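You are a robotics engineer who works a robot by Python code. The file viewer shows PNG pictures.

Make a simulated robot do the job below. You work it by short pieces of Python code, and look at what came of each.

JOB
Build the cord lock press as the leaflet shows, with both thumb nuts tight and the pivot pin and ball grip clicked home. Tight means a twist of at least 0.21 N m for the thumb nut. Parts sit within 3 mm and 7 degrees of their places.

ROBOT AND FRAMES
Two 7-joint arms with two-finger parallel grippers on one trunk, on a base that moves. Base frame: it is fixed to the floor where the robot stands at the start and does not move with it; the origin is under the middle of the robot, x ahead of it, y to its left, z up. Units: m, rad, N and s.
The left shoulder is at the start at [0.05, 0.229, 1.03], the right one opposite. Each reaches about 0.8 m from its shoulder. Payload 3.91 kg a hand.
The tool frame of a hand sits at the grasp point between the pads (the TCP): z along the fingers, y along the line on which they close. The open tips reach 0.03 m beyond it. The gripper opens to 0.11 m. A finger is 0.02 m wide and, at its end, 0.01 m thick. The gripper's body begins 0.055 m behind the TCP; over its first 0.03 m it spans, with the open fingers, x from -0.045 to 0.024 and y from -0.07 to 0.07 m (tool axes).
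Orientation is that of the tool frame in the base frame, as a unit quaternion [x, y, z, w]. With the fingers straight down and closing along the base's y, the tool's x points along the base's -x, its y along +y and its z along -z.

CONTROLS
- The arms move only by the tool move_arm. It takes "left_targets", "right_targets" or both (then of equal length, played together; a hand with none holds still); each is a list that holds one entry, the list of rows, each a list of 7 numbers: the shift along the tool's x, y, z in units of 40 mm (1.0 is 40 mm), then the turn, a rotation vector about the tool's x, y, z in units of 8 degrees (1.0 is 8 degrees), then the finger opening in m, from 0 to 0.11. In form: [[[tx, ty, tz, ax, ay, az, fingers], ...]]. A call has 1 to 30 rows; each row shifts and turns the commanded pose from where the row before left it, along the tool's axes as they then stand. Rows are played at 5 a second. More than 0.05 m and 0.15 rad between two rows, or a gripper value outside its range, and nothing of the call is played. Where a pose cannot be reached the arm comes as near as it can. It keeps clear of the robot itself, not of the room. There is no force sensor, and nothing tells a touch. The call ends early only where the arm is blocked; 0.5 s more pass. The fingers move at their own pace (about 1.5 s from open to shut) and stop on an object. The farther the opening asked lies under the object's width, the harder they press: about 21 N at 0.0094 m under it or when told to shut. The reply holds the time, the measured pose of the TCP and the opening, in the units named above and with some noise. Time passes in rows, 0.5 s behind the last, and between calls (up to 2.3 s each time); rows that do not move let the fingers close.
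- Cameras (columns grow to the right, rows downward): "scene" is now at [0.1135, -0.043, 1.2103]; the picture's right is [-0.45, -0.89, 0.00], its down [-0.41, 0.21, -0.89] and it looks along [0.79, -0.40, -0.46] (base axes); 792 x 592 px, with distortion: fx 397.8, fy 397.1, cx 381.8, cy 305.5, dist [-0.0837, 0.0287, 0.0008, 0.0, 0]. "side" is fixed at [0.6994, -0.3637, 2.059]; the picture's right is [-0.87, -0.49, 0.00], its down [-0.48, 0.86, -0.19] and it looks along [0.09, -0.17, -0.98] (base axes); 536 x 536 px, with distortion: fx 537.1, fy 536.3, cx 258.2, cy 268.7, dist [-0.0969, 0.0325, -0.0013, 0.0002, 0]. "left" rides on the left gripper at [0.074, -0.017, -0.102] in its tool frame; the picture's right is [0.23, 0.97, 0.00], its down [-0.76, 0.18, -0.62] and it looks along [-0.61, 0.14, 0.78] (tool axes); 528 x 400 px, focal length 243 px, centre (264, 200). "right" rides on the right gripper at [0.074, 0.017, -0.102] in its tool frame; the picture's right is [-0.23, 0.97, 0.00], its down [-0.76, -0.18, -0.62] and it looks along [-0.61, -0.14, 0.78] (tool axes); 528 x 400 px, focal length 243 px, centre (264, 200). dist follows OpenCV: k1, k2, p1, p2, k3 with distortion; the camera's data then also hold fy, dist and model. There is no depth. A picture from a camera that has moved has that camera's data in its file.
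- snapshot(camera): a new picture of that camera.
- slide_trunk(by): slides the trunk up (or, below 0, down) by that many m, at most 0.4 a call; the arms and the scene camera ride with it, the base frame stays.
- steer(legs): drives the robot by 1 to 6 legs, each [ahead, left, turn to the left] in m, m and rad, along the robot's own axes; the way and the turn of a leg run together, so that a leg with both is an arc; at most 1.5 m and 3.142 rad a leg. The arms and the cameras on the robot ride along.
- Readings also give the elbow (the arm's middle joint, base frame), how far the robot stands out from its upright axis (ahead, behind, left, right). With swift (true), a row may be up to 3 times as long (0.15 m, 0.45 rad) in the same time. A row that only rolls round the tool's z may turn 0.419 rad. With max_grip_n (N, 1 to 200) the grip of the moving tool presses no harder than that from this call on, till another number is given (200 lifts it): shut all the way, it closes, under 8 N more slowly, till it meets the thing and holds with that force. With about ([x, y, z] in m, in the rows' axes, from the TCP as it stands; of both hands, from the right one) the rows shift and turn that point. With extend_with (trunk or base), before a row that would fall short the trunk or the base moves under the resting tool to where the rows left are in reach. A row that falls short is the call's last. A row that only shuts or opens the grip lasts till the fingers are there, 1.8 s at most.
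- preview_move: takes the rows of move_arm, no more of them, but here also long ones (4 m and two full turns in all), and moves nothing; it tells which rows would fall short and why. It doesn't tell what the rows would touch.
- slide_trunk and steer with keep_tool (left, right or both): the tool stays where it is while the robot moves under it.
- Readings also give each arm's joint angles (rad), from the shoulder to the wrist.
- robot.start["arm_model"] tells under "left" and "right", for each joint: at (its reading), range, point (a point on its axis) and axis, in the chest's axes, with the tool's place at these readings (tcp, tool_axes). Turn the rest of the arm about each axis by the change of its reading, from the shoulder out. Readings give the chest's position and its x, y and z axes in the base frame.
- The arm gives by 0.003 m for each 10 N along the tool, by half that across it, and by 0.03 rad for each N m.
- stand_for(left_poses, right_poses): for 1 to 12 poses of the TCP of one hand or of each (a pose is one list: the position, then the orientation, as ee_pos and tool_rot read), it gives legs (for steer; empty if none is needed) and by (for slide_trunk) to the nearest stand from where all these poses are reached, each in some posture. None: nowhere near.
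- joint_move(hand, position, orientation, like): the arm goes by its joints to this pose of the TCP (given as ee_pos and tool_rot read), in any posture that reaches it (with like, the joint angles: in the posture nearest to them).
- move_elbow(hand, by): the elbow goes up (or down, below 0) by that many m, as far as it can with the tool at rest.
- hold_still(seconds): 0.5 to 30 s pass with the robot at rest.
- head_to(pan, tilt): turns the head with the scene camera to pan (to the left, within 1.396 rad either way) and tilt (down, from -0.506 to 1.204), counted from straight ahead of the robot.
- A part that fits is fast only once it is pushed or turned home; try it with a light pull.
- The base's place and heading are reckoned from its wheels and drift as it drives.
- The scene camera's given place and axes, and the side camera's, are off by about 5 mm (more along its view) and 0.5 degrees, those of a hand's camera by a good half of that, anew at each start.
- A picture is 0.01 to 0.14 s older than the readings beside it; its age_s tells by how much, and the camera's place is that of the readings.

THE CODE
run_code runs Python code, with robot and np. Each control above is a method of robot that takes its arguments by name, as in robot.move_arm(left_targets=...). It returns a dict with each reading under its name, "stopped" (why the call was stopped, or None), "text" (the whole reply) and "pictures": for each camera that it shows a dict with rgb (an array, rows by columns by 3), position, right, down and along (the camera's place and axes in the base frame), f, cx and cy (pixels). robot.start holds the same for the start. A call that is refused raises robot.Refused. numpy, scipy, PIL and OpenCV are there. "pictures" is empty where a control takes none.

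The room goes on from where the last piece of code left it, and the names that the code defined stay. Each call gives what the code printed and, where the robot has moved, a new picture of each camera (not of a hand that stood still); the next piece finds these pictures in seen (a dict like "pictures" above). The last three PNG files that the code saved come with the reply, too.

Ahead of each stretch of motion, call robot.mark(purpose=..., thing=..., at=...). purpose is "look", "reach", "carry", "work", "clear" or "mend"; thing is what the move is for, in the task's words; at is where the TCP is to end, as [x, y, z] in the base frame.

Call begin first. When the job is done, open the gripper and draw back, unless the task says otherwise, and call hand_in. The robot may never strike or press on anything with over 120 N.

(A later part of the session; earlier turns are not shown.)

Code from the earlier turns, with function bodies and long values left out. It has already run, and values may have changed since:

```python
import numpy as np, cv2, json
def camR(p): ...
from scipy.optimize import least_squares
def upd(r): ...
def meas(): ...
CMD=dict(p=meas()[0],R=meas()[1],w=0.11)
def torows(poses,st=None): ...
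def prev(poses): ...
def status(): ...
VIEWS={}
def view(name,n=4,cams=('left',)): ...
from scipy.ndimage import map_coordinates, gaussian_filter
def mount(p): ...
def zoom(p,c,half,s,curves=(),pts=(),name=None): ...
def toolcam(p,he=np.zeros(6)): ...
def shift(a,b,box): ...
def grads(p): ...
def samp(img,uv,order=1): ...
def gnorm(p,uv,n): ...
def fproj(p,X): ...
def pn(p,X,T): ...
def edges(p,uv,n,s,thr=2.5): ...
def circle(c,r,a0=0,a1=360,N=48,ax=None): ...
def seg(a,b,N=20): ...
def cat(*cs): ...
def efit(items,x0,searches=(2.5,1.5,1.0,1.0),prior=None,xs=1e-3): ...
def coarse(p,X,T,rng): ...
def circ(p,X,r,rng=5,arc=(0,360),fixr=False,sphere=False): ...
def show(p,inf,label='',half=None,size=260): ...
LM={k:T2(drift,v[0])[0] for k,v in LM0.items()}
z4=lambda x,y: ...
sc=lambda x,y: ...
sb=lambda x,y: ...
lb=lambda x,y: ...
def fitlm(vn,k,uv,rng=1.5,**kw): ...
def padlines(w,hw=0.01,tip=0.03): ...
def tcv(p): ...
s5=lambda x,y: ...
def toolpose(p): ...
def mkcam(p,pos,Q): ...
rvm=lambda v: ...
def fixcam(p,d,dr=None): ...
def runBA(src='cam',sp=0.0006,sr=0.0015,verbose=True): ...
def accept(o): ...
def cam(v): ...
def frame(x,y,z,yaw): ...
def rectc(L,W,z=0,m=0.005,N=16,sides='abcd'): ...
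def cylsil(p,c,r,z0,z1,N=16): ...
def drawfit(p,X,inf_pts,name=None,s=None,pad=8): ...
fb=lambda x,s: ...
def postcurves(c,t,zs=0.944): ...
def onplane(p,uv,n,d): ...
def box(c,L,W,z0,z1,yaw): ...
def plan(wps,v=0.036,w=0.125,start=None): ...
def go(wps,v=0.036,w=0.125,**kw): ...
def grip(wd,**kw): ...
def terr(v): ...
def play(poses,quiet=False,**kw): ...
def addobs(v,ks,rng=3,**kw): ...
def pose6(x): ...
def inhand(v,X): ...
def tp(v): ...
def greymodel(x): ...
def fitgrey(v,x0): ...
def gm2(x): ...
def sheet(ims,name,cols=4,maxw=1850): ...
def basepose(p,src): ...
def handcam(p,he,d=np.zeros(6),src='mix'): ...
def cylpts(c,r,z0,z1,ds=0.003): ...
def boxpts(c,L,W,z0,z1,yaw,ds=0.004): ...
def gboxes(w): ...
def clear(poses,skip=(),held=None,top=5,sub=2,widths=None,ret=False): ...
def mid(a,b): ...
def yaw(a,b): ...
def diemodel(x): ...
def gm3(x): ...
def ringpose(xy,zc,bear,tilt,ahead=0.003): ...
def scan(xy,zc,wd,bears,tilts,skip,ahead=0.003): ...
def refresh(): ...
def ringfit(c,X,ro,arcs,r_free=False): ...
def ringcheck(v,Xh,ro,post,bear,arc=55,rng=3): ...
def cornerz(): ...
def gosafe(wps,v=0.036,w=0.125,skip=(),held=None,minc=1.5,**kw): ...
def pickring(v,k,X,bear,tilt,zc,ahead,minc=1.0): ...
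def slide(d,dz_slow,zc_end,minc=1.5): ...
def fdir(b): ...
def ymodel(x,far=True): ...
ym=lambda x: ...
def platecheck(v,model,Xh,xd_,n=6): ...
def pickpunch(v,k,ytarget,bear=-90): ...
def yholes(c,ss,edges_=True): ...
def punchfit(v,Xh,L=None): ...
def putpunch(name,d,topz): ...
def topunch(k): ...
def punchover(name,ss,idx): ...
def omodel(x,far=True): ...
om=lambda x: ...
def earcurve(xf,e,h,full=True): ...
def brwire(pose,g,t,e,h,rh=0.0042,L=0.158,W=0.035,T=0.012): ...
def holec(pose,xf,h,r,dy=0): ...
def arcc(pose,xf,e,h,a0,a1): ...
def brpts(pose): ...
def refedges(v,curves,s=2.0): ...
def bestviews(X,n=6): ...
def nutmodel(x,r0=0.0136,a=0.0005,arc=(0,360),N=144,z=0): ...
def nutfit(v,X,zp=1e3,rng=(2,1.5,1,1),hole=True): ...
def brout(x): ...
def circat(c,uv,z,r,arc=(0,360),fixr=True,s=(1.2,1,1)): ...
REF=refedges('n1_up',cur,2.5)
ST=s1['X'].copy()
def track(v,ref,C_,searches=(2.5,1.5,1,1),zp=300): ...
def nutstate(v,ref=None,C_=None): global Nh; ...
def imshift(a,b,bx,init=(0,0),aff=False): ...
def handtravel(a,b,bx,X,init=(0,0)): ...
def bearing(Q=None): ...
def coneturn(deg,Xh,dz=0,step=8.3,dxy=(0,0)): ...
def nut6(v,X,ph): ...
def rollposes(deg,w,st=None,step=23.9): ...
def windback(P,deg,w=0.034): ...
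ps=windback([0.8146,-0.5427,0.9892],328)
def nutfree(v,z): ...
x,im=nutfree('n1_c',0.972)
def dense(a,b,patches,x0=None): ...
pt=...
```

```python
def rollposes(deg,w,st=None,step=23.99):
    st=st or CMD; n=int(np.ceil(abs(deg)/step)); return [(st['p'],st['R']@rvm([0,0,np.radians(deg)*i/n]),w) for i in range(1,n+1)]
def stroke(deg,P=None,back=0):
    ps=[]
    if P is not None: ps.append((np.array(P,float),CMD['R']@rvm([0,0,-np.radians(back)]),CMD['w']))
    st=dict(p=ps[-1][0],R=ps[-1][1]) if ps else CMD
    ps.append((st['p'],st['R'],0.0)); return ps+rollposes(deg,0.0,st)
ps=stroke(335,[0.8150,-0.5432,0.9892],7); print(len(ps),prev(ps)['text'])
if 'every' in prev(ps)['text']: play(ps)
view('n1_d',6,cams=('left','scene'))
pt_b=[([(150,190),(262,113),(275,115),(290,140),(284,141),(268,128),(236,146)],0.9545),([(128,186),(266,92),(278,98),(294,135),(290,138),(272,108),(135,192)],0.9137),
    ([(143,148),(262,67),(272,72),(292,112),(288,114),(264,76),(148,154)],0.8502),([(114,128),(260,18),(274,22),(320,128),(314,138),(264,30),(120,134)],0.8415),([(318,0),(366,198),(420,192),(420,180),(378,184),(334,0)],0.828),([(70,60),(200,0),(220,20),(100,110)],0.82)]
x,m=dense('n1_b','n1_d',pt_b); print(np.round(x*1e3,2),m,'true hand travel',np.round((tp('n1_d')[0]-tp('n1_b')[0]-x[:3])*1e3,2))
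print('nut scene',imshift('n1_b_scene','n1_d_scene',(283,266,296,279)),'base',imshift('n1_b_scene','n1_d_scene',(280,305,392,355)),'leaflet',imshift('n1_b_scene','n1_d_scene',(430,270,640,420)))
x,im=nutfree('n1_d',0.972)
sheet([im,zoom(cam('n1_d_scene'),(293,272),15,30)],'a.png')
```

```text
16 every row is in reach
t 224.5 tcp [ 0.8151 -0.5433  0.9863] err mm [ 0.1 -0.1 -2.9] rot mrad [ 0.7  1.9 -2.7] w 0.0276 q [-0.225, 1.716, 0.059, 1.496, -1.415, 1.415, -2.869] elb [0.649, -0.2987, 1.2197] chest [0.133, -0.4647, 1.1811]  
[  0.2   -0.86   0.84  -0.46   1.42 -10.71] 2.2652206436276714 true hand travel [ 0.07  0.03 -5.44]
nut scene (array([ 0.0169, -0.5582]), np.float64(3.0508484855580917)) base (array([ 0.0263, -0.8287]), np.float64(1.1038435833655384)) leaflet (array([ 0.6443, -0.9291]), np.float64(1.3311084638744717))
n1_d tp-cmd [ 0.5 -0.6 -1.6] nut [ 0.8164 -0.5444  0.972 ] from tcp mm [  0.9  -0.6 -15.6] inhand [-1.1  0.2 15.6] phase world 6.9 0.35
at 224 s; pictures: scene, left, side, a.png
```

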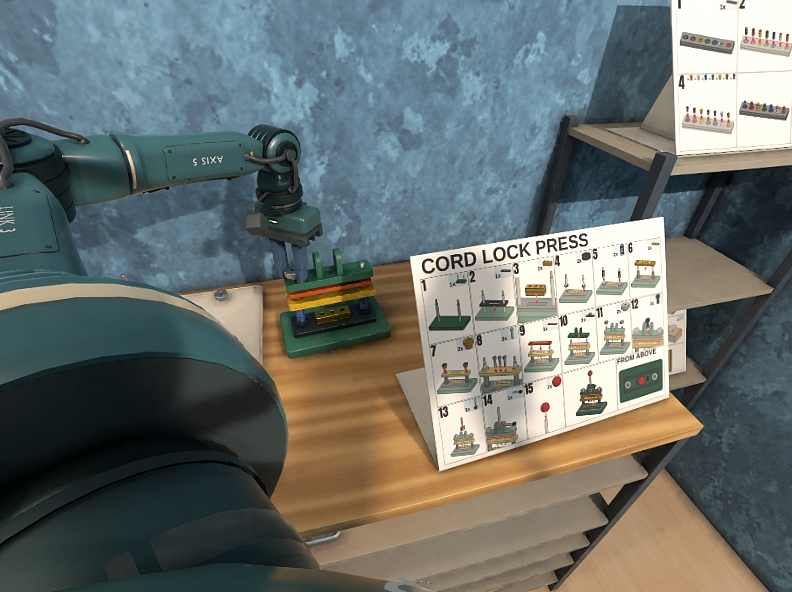

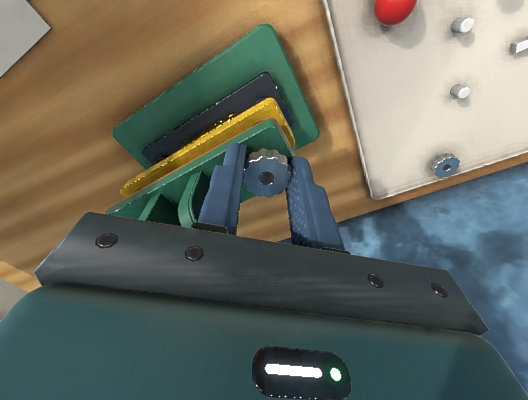

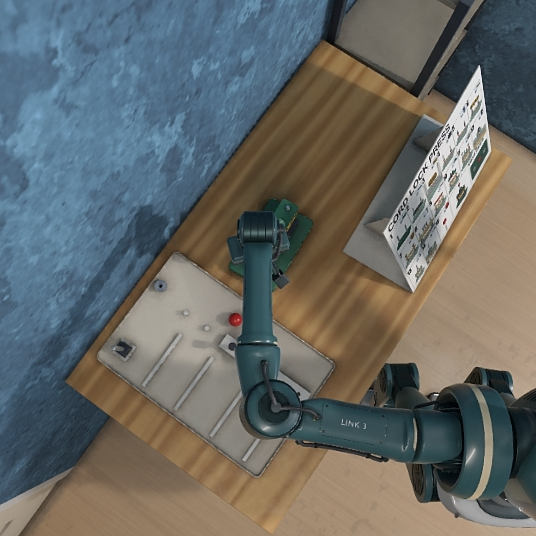

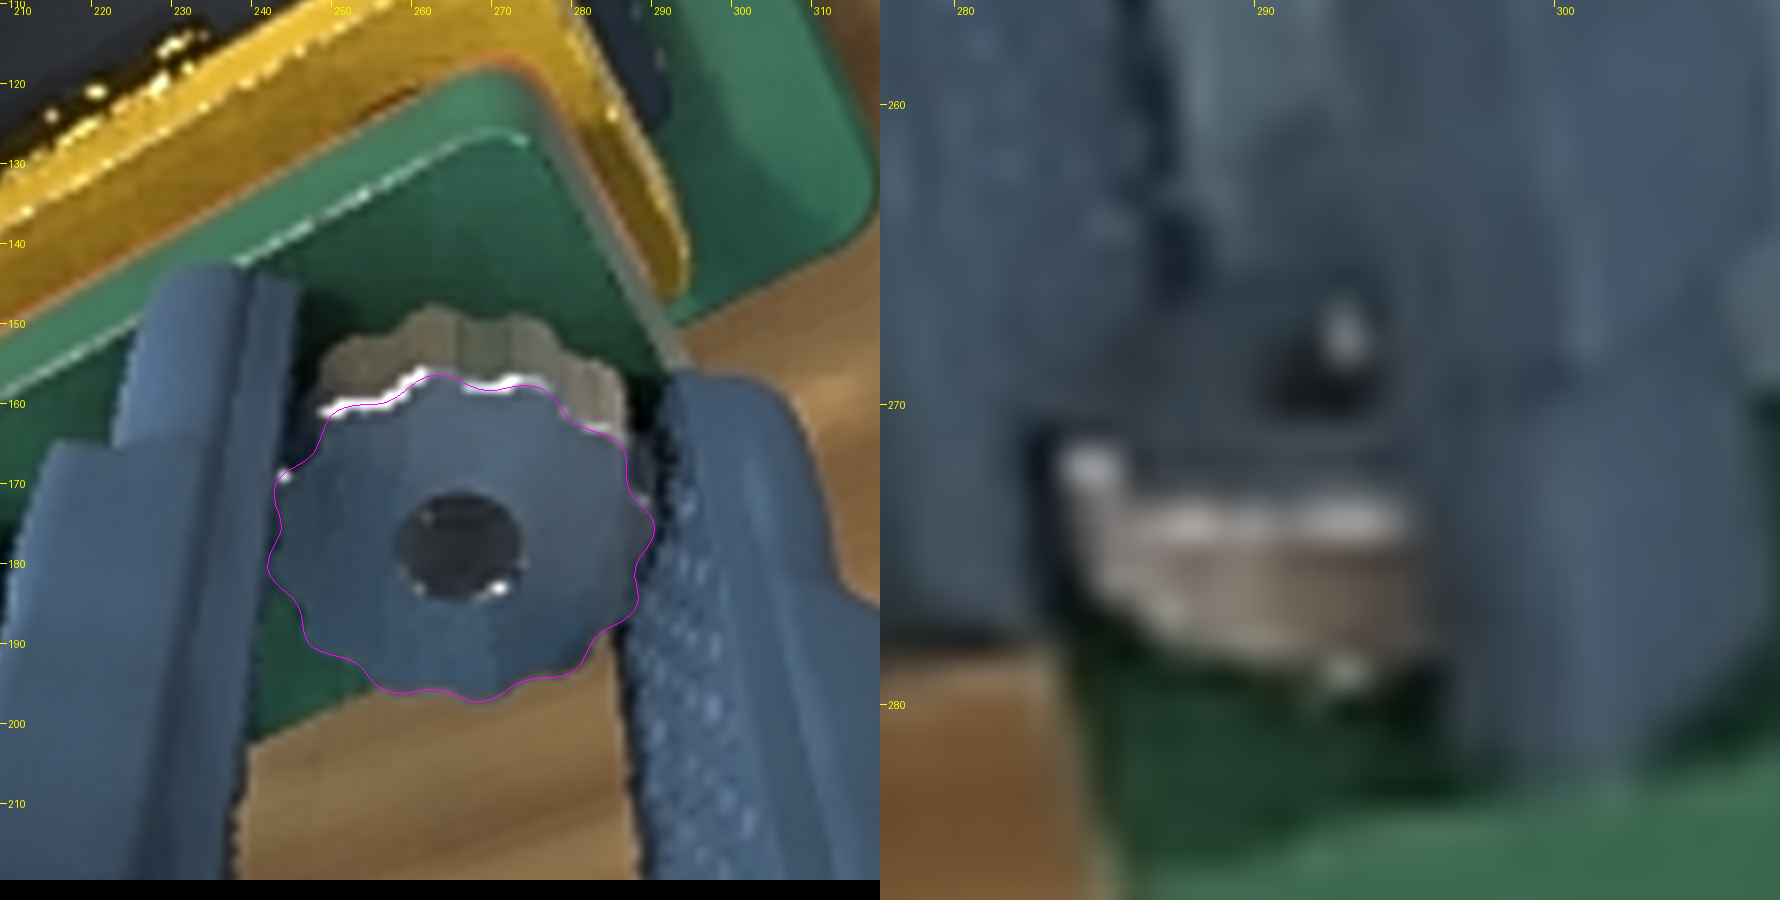

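```python
def cycle(deg=335,back=335,P=None):
    ps=windback(P,back); st=dict(p=ps[-1][0],R=ps[-1][1])
    ps+=[(st['p'],st['R'],0.0)]+rollposes(deg,0.0,st)
    t=prev(ps[:30])['text']
    if 'every' not in t: raise RuntimeError(t)
    play(ps)
def nutcheck(v,ref,pts_,z=0.972,bx=(283,266,296,279),init=(0,0)):
    x,m=dense(ref,v,pts_); tr_=(tp(v)[0]-tp(ref)[0]-x[:3])*1e3
    sh,_=imshift(ref,v,(254,166,278,190),init)
    print(v,'hand travel',np.round(tr_,2),'rot',np.round(x[3:]*1e3,1),'nut px in hand',np.round(sh,2),'=> nut dz',round(tr_[2]+sh[1]/0.9,2))
    a,_=imshift(ref+'_scene',v+'_scene',bx,(0,0.5)); b,_=imshift(ref+'_scene',v+'_scene',(312,246,372,310)); d_,_=imshift(ref+'_scene',v+'_scene',(280,318,392,355)); e_,_=imshift(ref+'_scene',v+'_scene',(160,340,400,470))
    print('   scene nut dz',round(-(a-b)[1]/0.57,2),'press',np.round(b,2),'base',np.round(d_,2))
    x,im=nutfree(v,z); return [im,zoom(cam(v+'_scene'),(bx[0]+10,272),15,15)]
pt_d=[([(p_[0],p_[1]+3) for p_ in poly],z) for poly,z in pt_b]
ims=[]
for v,ref in(('n1_e','n1_d'),('n1_f','n1_e')):
    cycle(); view(v,6,cams=('left','scene')); ims+=nutcheck(v,ref,pt_d)
sheet(ims,'a.png',cols=2)
```

```text
t 232.2 tcp [ 0.8154 -0.5436  0.986 ] err mm [ 0.4 -0.4 -3.2] rot mrad [ 1.9 -0.7 -0.9] w 0.0275 q [-0.237, 1.719, 0.059, 1.496, -1.412, 1.405, -2.868] elb [0.6475, -0.2951, 1.2267] chest [0.1343, -0.466, 1.1841]  
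n1_e hand travel [ 0.15 -0.26  0.02] rot [ 1.4 -0.1 17.3] nut px in hand [ 0.12 -2.04] => nut dz -2.24
   scene nut dz 0.46 press [0.06 1.11] base [0.09 0.93]
n1_e tp-cmd [ 0.7 -0.8 -1.7] nut [ 0.8154 -0.5439  0.972 ] from tcp mm [ -0.3   0.1 -15.5] inhand [ 0.2 -0.2 15.5] phase world 5.4 0.31
t 239.5 tcp [ 0.8154 -0.5435  0.9867] err mm [ 0.4 -0.3 -2.5] rot mrad [-2.6 -1.1 -7.2] w 0.0275 q [-0.218, 1.707, 0.058, 1.497, -1.424, 1.415, -2.873] elb [0.6499, -0.2954, 1.2223] chest [0.1339, -0.4638, 1.1812]  
n1_f hand travel [0.05 0.12 0.71] rot [  0.6   0.7 -22.8] nut px in hand [ 0.01 -1.61] => nut dz -1.08
   scene nut dz -1.28 press [-0.02 -0.51] base [-0.05 -0.41]
n1_f tp-cmd [ 0.6 -0.3 -1.8] nut [ 0.8143 -0.5426  0.972 ] from tcp mm [ -1.4   0.9 -15.4] inhand [ 1.6 -0.3 15.4] phase world 28.2 0.3
at 239 s; pictures: scene, side, a.png
```

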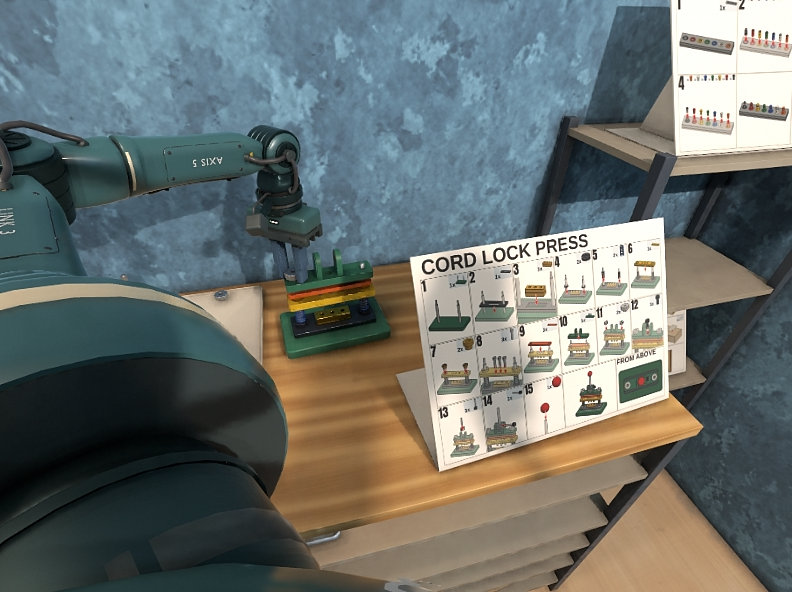

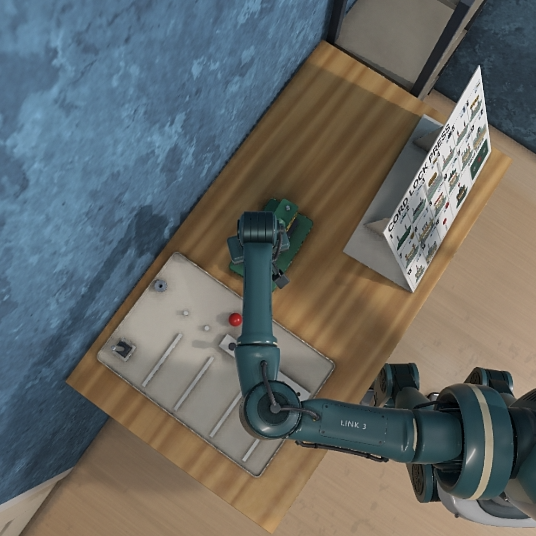

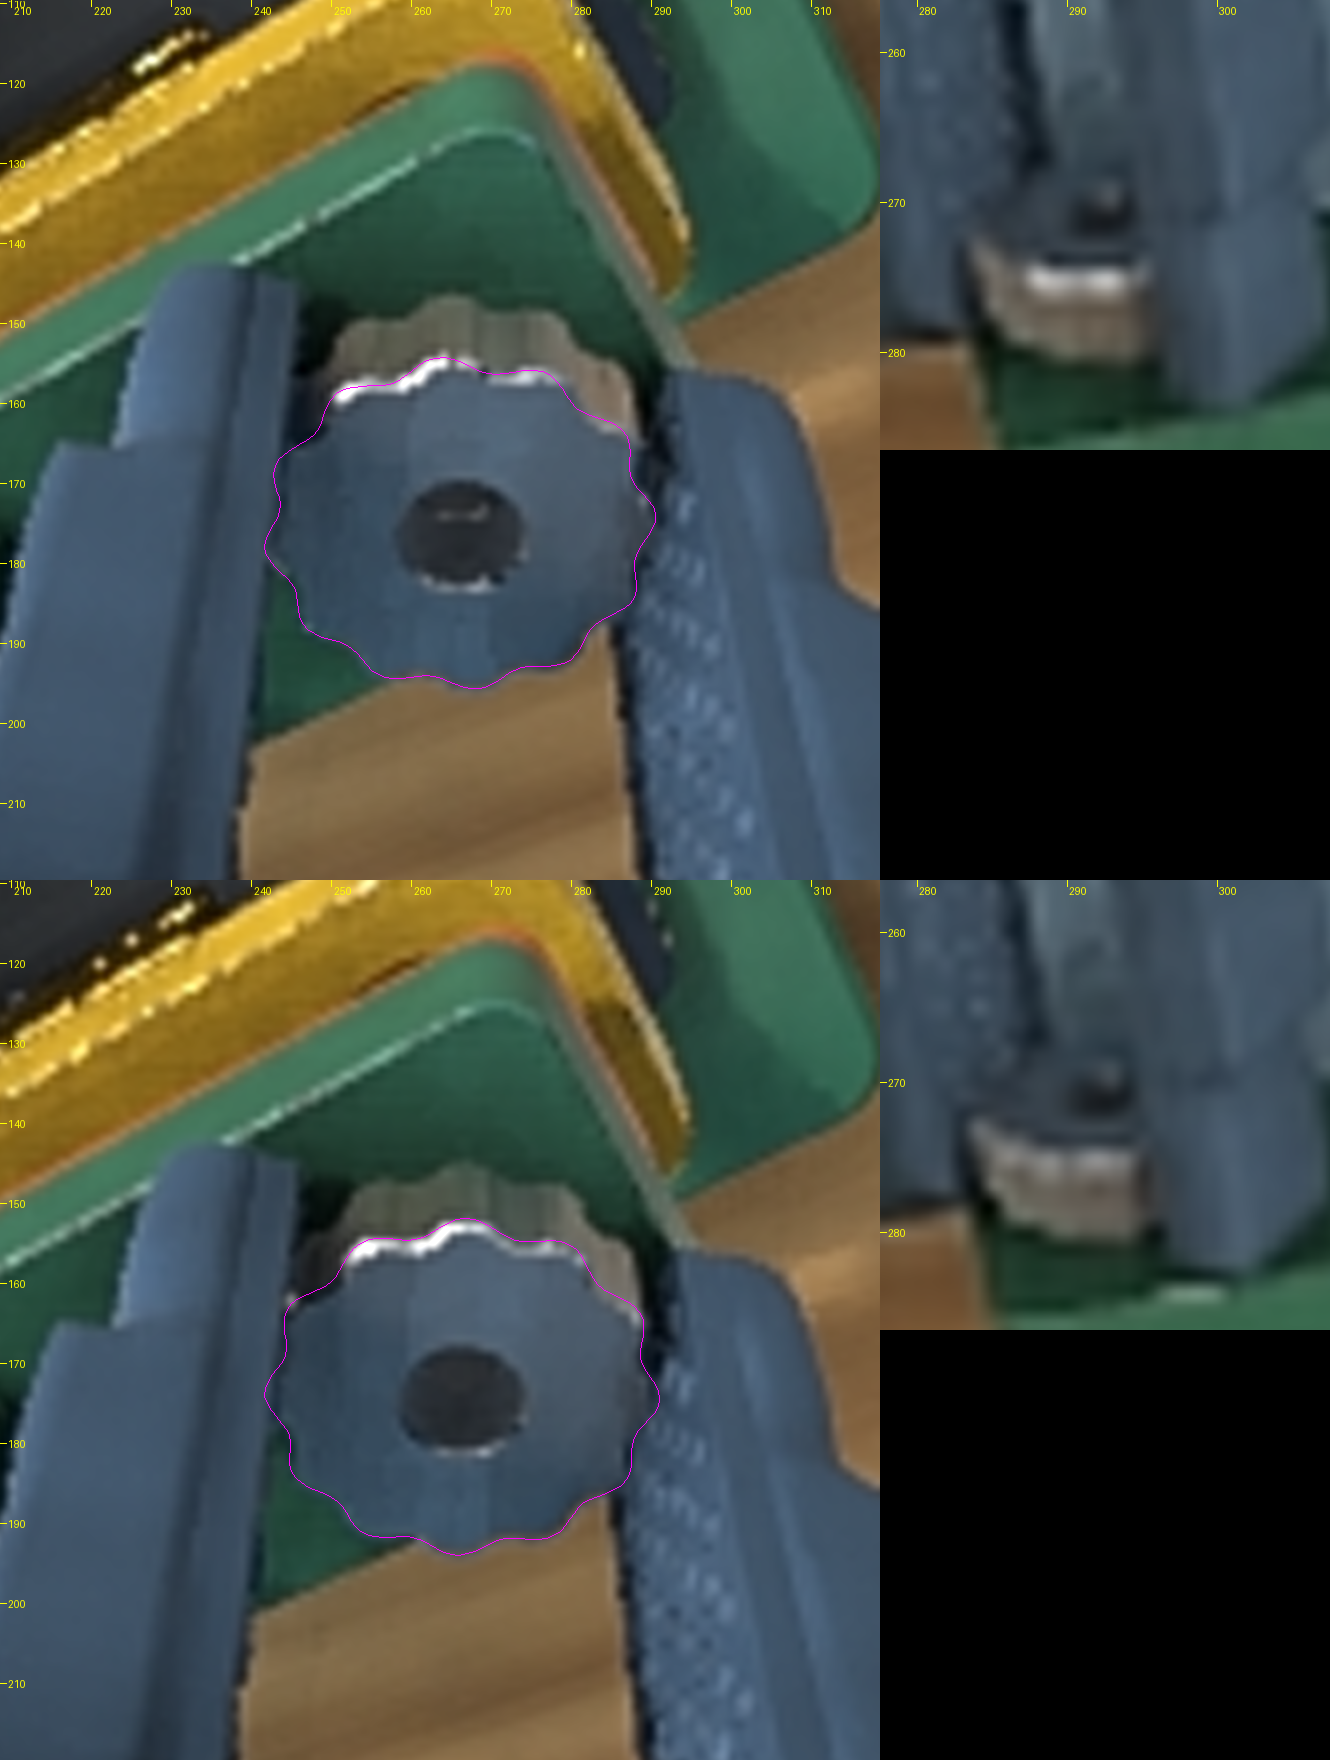

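```python
def brcorner(v,S,sgn=1):
    """fit bracket top edges (front, end) near stud S; returns shift of the bracket in this view"""
    c=cam(v)
    def fn(x):
        X=S+[x[0],x[1],0]; z=0.9545
        return cat(seg([X[0]-0.012,X[1]+sgn*BE,z],[X[0]-0.002,X[1]+sgn*BE,z],12),seg([X[0]-BW,X[1]-sgn*0.008,z],[X[0]-BW,X[1]+sgn*0.009,z],18))
    x,inf=efit([(c,fn)],[0,0],(1.5,1,1)); return x,inf,fn
c=cam('n1_up'); E=REF[0][np.abs(REF[0][:,2]-0.9545)<1e-4]-ST
print(np.round(E[:,:2]*1e3,1).tolist())
def holeray(v,S,z0):
    c=cam(v); t,Qt=tp(v); h=circ(c,np.r_[S[:2],z0],0.0045,rng=4,fixr=True); d=h['X']-c['position']
    k=((S[:2]-c['position'][:2])@d[:2])/(d[:2]@d[:2]); X=c['position']+k*d; return X,h
for v in('n1_b','n1_d','n1_e','n1_f'):
    x,m=dense('n1_d',v,pt_d); S=ST+[0.0003,0,0]+x[:3]; X,h=holeray(v,S,0.971); print(v,np.round(x*1e3,1),'top z',round(X[2]-x[2],4),'miss',np.round((X-S)[:2]*1e3,2))
ims=[]
for v in('n1_d','n1_f'):
    c=cam(v+'_scene'); s0,_=imshift('k_s_scene',v+'_scene',(312,274,372,310)); c0=cam('k_s_scene')
    cv=[fproj(c0,circle([0.8152,-0.5437,z],0.0138,100,260,30)[0])+s0 for z in(0.9545,0.9595,0.9645)]+[fproj(c0,np.array([[0.8152-0.0185,-0.53,0.9545],[0.8152-0.0185,-0.6,0.9545]]))+s0]
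    ims.append(zoom(c,(293,275),15,30,cv))
c0=cam('k_s_scene'); ims.append(zoom(c0,(293,275),15,30,[fproj(c0,circle([0.8152,-0.5437,z],0.004,0,367,30)[0]) for z in(0.9545,0.9635)]+[fproj(c0,np.array([[0.8152-0.0185,-0.53,0.9545],[0.8152-0.0185,-0.6,0.9545]]))]))
sheet(ims,'a.png',cols=2)
```

```text
[[-11.2, 15.8], [-9.7, 15.9], [-8.2, 16.6], [-6.7, 16.6], [-5.2, 15.8], [-3.8, 15.7], [-2.3, 15.8], [-0.8, 15.8], [0.7, 15.8], [2.2, 16.0], [3.7, 15.9], [5.2, 15.8], [6.7, 15.9], [8.2, 15.8], [9.7, 15.7], [11.2, 15.7], [-19.7, -11.2], [-19.9, -9.7], [-19.7, -4.9], [-20.2, -3.4], [-19.4, -1.8], [-19.7, -0.2], [-19.8, 1.3], [19.2, -2.4], [19.3, -1.1], [18.9, 0.2], [18.8, 1.5], [18.8, 2.8], [18.9, 4.1], [18.6, 5.4], [18.6, 6.7], [18.7, 8.0], [19.8, 9.3]]
n1_b [-0.2  0.8 -0.9  0.9 -1.6 11.2] top z 0.9745 miss [-0.08 -0.14]
n1_d [0. 0. 0. 0. 0. 0.] top z 0.9734 miss [-0.11 -0.18]
n1_e [ 0.   0.1 -0.2  1.4 -0.1 17.3] top z 0.9724 miss [-0.1  -0.17]
n1_f [-0.2  0.4 -0.8  1.6  0.4 -5.6] top z 0.9712 miss [-0.04 -0.07]
at 239 s; pictures: a.png
```

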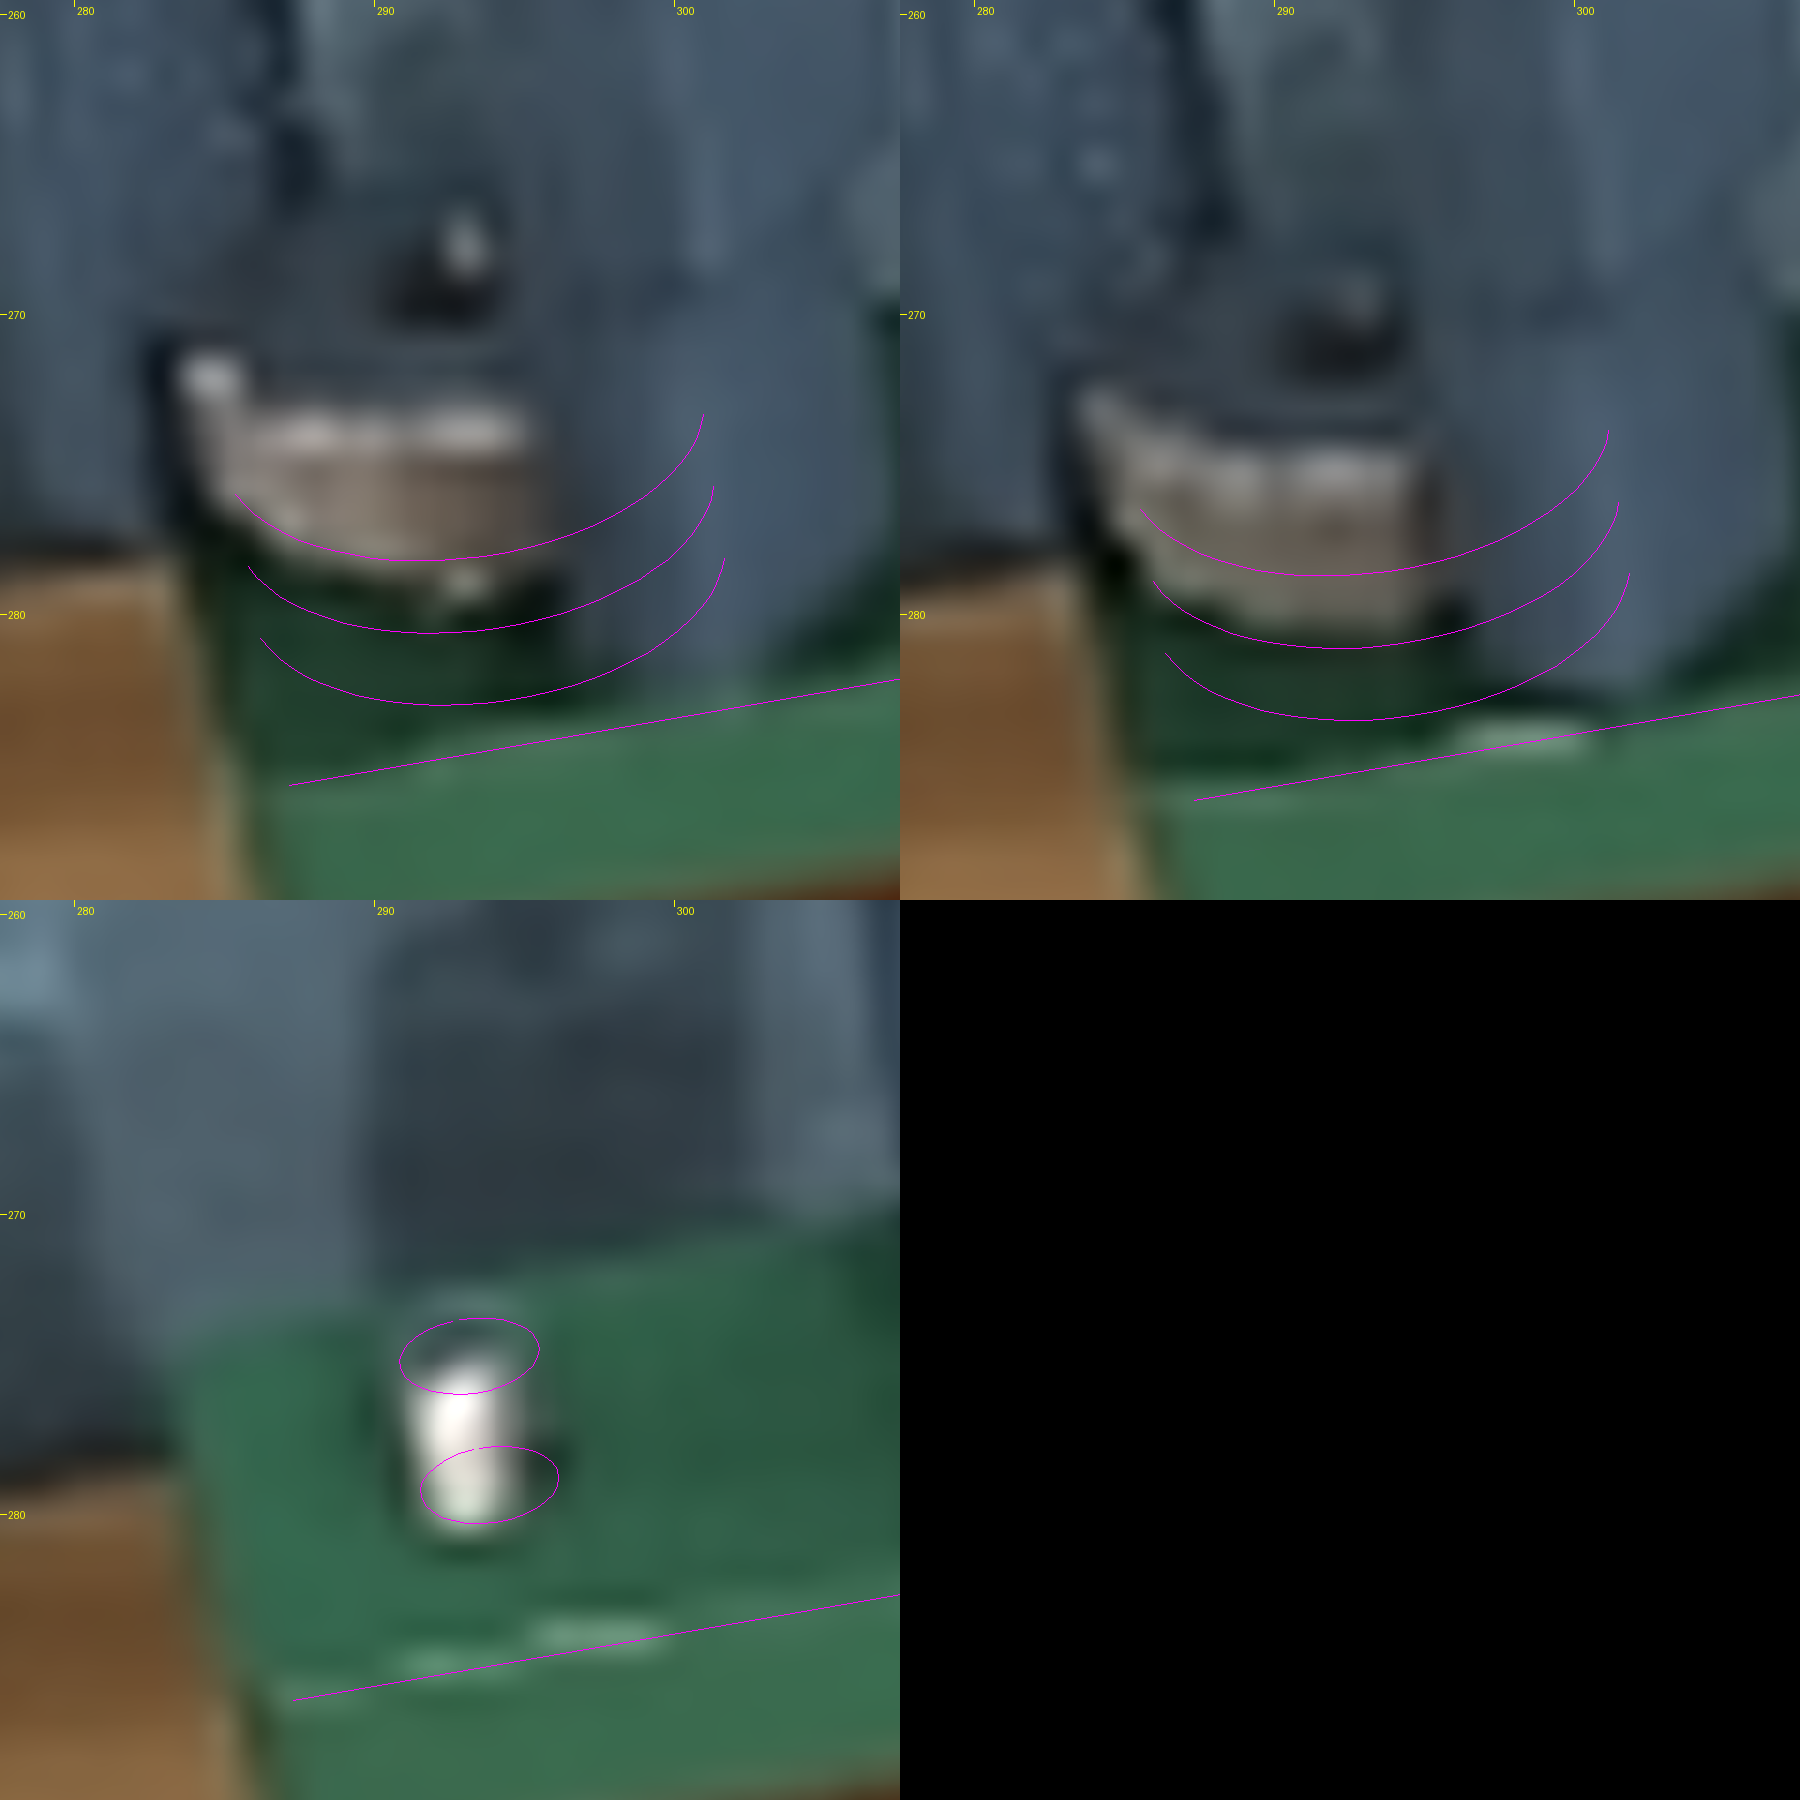

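```python
def nutz(v,ref='n1_d',pts_=None,S0_=None,z0=0.970):
    pts_=pts_ or pt_d; S0_=ST+[0.0003,0,0] if S0_ is None else S0_
    x,m=dense(ref,v,pts_); S=S0_+x[:3]; X,h=holeray(v,S,z0)
    xn,inf=nutfit(v,X,zp=3e4); t,Qt=tp(v)
    ph=np.degrees(xn[3]-np.arctan2(Qt[1,0],Qt[0,0]))%30
    print(v,'reg',np.round(x*1e3,1),round(m,1),'top z',round(X[2]-x[2],4),'miss',np.round((X-S)[:2]*1e3,2),'phase world',round(np.degrees(xn[3]-x[5])%30,1),'hand',round(ph,1),'inhand',np.round(inhand(v,X)*1e3,1))
    return X[2]-x[2],[zoom(cam(v),(264,165),(45,45),6,[inf['curve']])]
ims=[]; zs=0.9712
for v in('n1_g','n1_h','n1_i'):
    cycle(); view(v,6,cams=('left','scene')); z_,im=nutz(v,z0=zs-0.001); ims+=im+[zoom(cam(v+'_scene'),(293,275),15,18)]
    if zs-z_<0.0007: break
    zs=z_
sheet(ims,'a.png',cols=2)
```

```text
t 247.2 tcp [ 0.8157 -0.5439  0.9893] err mm [ 0.7 -0.7  0.1] rot mrad [ 0.   0.  -0.9] w 0.0282 q [-0.236, 1.703, 0.082, 1.492, -1.426, 1.429, -2.866] elb [0.6468, -0.2979, 1.2203] chest [0.1335, -0.4637, 1.1814]  
n1_g reg [ 1.  -0.2 -0.7  0.8 -1.6 15.9] 1.7 top z 0.9707 miss [-0.09 -0.16] phase world 16.4 hand 1.3 inhand [-0.2 -0.1 19.1]
at 247 s; pictures: scene, side, a.png
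```

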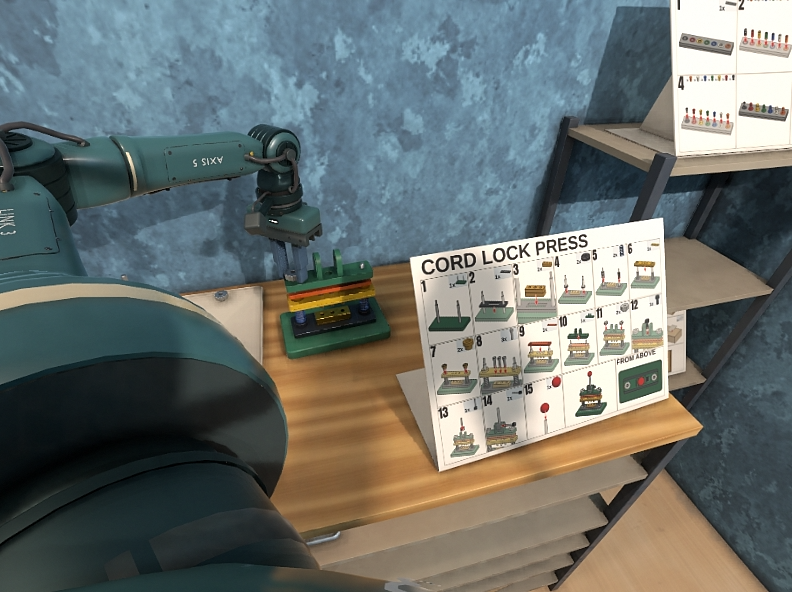

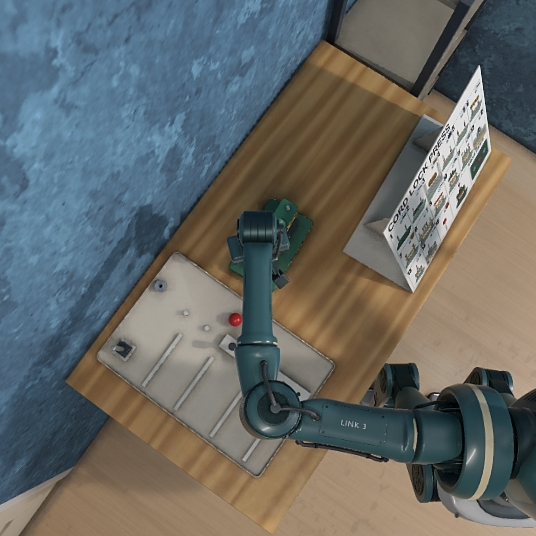

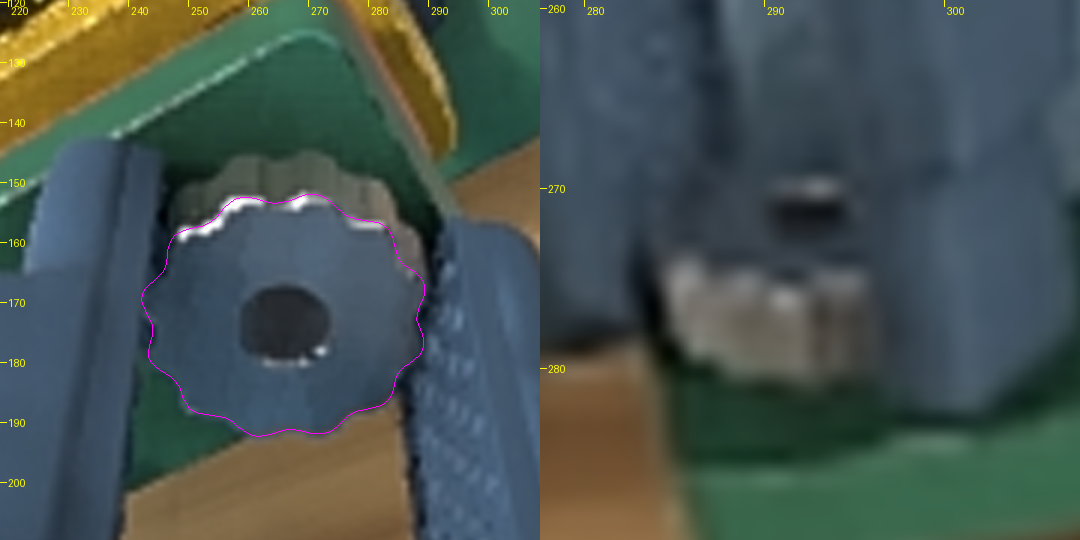

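```python
for v in('n1_b','n1_d','n1_e','n1_f','n1_g'):
    out=[]
    for nm,bx in dict(baseL=(278,318,310,358),baseR=(360,310,394,345),brk=(312,246,372,290),tray=(205,284,266,310),leaf=(412,250,470,330)).items():
        out.append(f"{nm} {np.round(imshift('k_s_scene',v+'_scene',bx)[0],2)}")
    print(v,*out)
    print('    press',np.round(dense('n1_d',v,pt_d[:4])[0]*1e3,1),'table',np.round(dense('n1_d',v,pt_d[4:])[0]*1e3,1))
c0=cam('k_s_scene'); ims=[]
for v in('n1_f','n1_g'):
    s0,_=imshift('k_s_scene',v+'_scene',(312,274,372,310))
    cv=[fproj(c0,circle([0.8152,-0.5437,z],0.0138,100,260,30)[0])+s0 for z in(0.9545,0.9595)]
    c=dict(cam(v+'_scene')); c['gam']=0.6
    ims.append(zoom(c,(293,275),15,30,cv))
for v in('n1_f','n1_g'):
    c=dict(cam(v)); c['gam']=0.6; ims.append(zoom(c,(266,160),36,12.5))
sheet(ims,'a.png',cols=2)
```

```text
n1_b baseL [-0.09  0.26] baseR [-0.03  0.31] brk [-0.12  0.47] tray [-0.01  0.55] leaf [-0.46  0.45]
    press [-0.3  0.9 -0.6  0.4 -2.2 10.6] table [ 0.1  0.8 -0.9  1.2 -0.6 11.6]
n1_d baseL [-0.05 -0.43] baseR [-0.02 -0.33] brk [-0.13 -0.44] tray [ 0.06 -0.44] leaf [ 0.   -0.84]
    press [0. 0. 0. 0. 0. 0.] table [0. 0. 0. 0. 0. 0.]
n1_e baseL [0.01 0.33] baseR [-0.01  0.41] brk [-0.1   0.68] tray [0.02 0.58] leaf [-0.17  0.67]
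    press [ 0.1  0.  -0.3  1.5  0.2 17. ] table [-0.4  0.1 -0.1  1.  -1.6 17.6]
n1_f baseL [-0.07  0.04] baseR [ 0.01 -0.01] brk [-0.07  0.07] tray [-0.01  0.  ] leaf [-0.05 -0.06]
    press [-0.2  0.5 -0.6  1.4  0.1 -6.2] table [-0.  -0.2 -0.7  5.3  1.8 -4.7]
n1_g baseL [-0.    0.08] baseR [0.02 0.25] brk [-0.02  0.21] tray [0.02 0.28] leaf [-0.12  0.09]
    press [ 0.8 -0.2 -0.2  0.6 -2.5 14.6] table [ 1.1 -0.6 -0.3  2.8  0.3 17.8]
at 247 s; pictures: a.png
```

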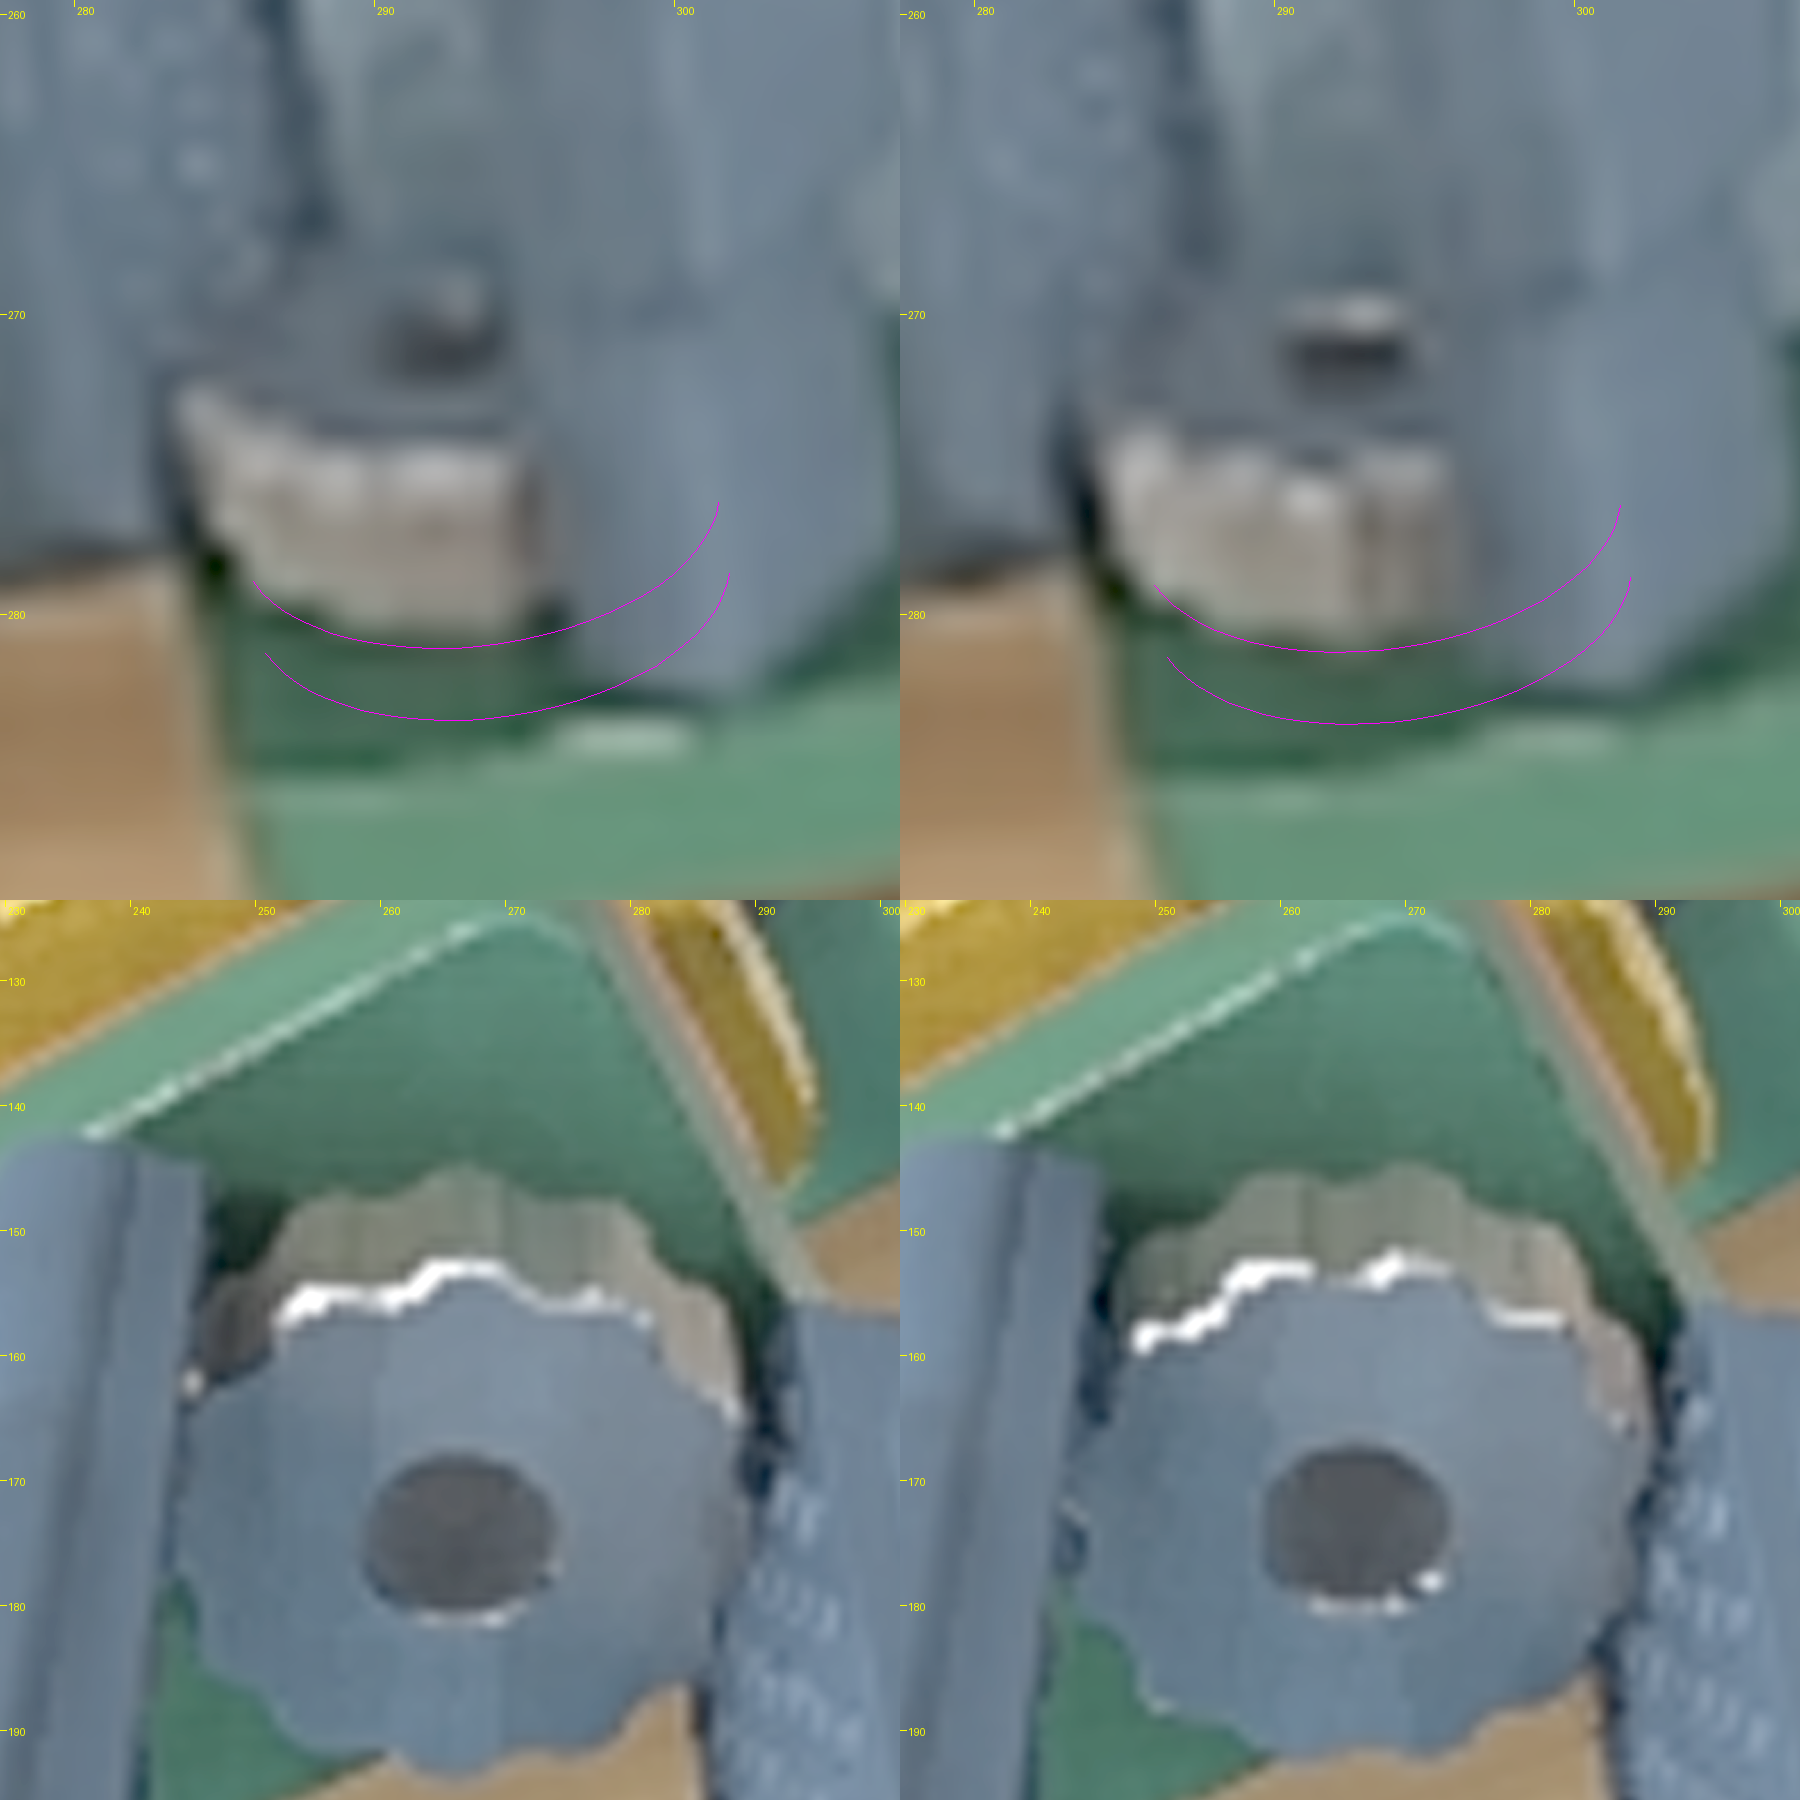

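```python
print([ (k,VIEWS[k]['rgb'].shape[1]) for k in VIEWS if not k.endswith('_scene')])
ims=[]
for s_,v,uv in bestviews(LM['nutF'],40):
    c=cam(v); d=LM['nutF']-c['position']; el=np.degrees(np.arcsin(-d[2]/np.linalg.norm(d))); print(v,round(s_),round(el),end='; ')
v='n1_g_scene'; c=dict(cam(v)); uv=fproj(c,LM['nutF'])[0]
A=np.mean([VIEWS[k]['rgb'].astype(float) for k in('n1_hov_scene',)],0); 
X=LM['nutF']
ims.append(zoom(cam('n1_hov_scene'),uv,15,20,[fproj(c,circle(X-[0,0,dz],0.0138,0,367,40)[0]) for dz in(0,0.0111)]))
ims.append(zoom(cam('n1_hov_scene'),uv,15,20))
ims.append(zoom(cam('n1_hov_scene'),(615,330),30,10))
c=cam('S0'); X=LM['nutN']; ims.append(zoom(c,fproj(c,X)[0],15,20))
c=cam('n1_hov_scene'); ims.append(zoom(c,(592,392),30,10))
sheet(ims,'a.png',cols=3)
```

```text
[('w1', 528), ('w2', 528), ('S0', 792), ('D0', 536), ('L0', 528), ('R0', 528), ('g_pre', 528), ('g_closed', 528), ('g_hov', 528), ('g_mid', 528), ('g_low', 528), ('g_rel', 528), ('d_hov', 528), ('d_closed', 528), ('d_over', 528), ('d_rel', 528), ('s2_hov', 528), ('s2_closed', 528), ('s2_over', 528), ('s2_stud', 528), ('s2_sh', 528), ('s2_rel', 528), ('s1_hov', 528), ('s1_closed', 528), ('s1_stud', 528), ('s1_low', 528), ('r2_hov', 528), ('r2_closed', 528), ('r2_stud', 528), ('r2_low', 528), ('r2_rel', 528), ('r1_hov', 528), ('r1_closed', 528), ('r1_stud', 528), ('y_hov', 528), ('y_closed', 528), ('y_over', 528), ('y_stud', 528), ('y_low', 528), ('y_rel', 528), ('b2_hov', 528), ('b2_closed', 528), ('b2_stud', 528), ('b2_low', 528), ('b2_rel', 528), ('b1_hov', 528), ('b1_closed', 528), ('b1_stud', 528), ('b1_low', 528), ('b1_rel', 528), ('p1_hov', 528), ('p1_closed', 528), ('p1_over', 528), ('p1_low', 528), ('p1_rel', 528), ('p2_hov', 528), ('p2_closed', 528), ('p2_over', 528), ('p2_low', 528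), ('p2_rel', 528), ('p3_hov', 528), ('p3_closed', 528), ('p3_over', 528), ('p3_low', 528), ('p3_rel', 528), ('o_hov', 528), ('o_closed', 528), ('o_stud', 528), ('o_low', 528), ('o_rel', 528), ('k_hov', 528), ('k_in', 528), ('k_up', 528), ('k_lo', 528), ('k_e', 528), ('k_s', 528), ('n1_hov', 528), ('n1_in', 528), ('n1_up', 528), ('n1_lo', 528), ('n1_t', 528), ('n1_t2', 528), ('n1_a', 528), ('n1_b', 528), ('n1_p', 528), ('n1_c', 528), ('n1_d', 528), ('n1_e', 528), ('n1_f', 528), ('n1_g', 528)]
[(1443, 'b1_closed'), (1371, 'r1_closed'), (1343, 's1_closed'), (1193, 'k_in'), (1166, 'b1_hov'), (1117, 'r1_hov'), (1063, 's1_hov'), (1037, 'r2_hov'), (1023, 'k_hov'), (694, 'r2_stud'), (692, 'b2_stud'), (686, 'n1_a'), (665, 'n1_f'), (664, 'n1_e'), (664, 'n1_d'), (663, 'n1_g')]
b1_closed 1443 67; r1_closed 1371 60; s1_closed 1343 52; k_in 1193 46; b1_hov 1166 72; r1_hov 1117 66; s1_hov 1063 61; r2_hov 1037 57; k_hov 1023 53; r2_stud 694 52; b2_stud 692 52; n1_a 686 47; n1_f 665 44; n1_e 664 44; n1_d 664 44; n1_g 663 44; n1_b 658 44; n1_p 657 44; n1_up 647 53; p1_over 614 39; g_hov 574 40; w1 516 46; w2_scene 431 33; w1_scene 431 33; g_low_scene 431 33; g_hov_scene 431 33; g_mid_scene 431 33; b1_hov_scene 430 33; k_up_scene 430 33; n1_d_scene 430 33; p2_hov_scene 430 33; k_lo_scene 430 33; o_stud_scene 430 33; p1_over_scene 430 33; k_s_scene 430 33; o_rel_scene 430 33; p1_hov_scene 430 33; k_hov_scene 430 33; n1_hov_scene 430 33; y_hov_scene 430 33;
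at 247 s; pictures: a.png
```

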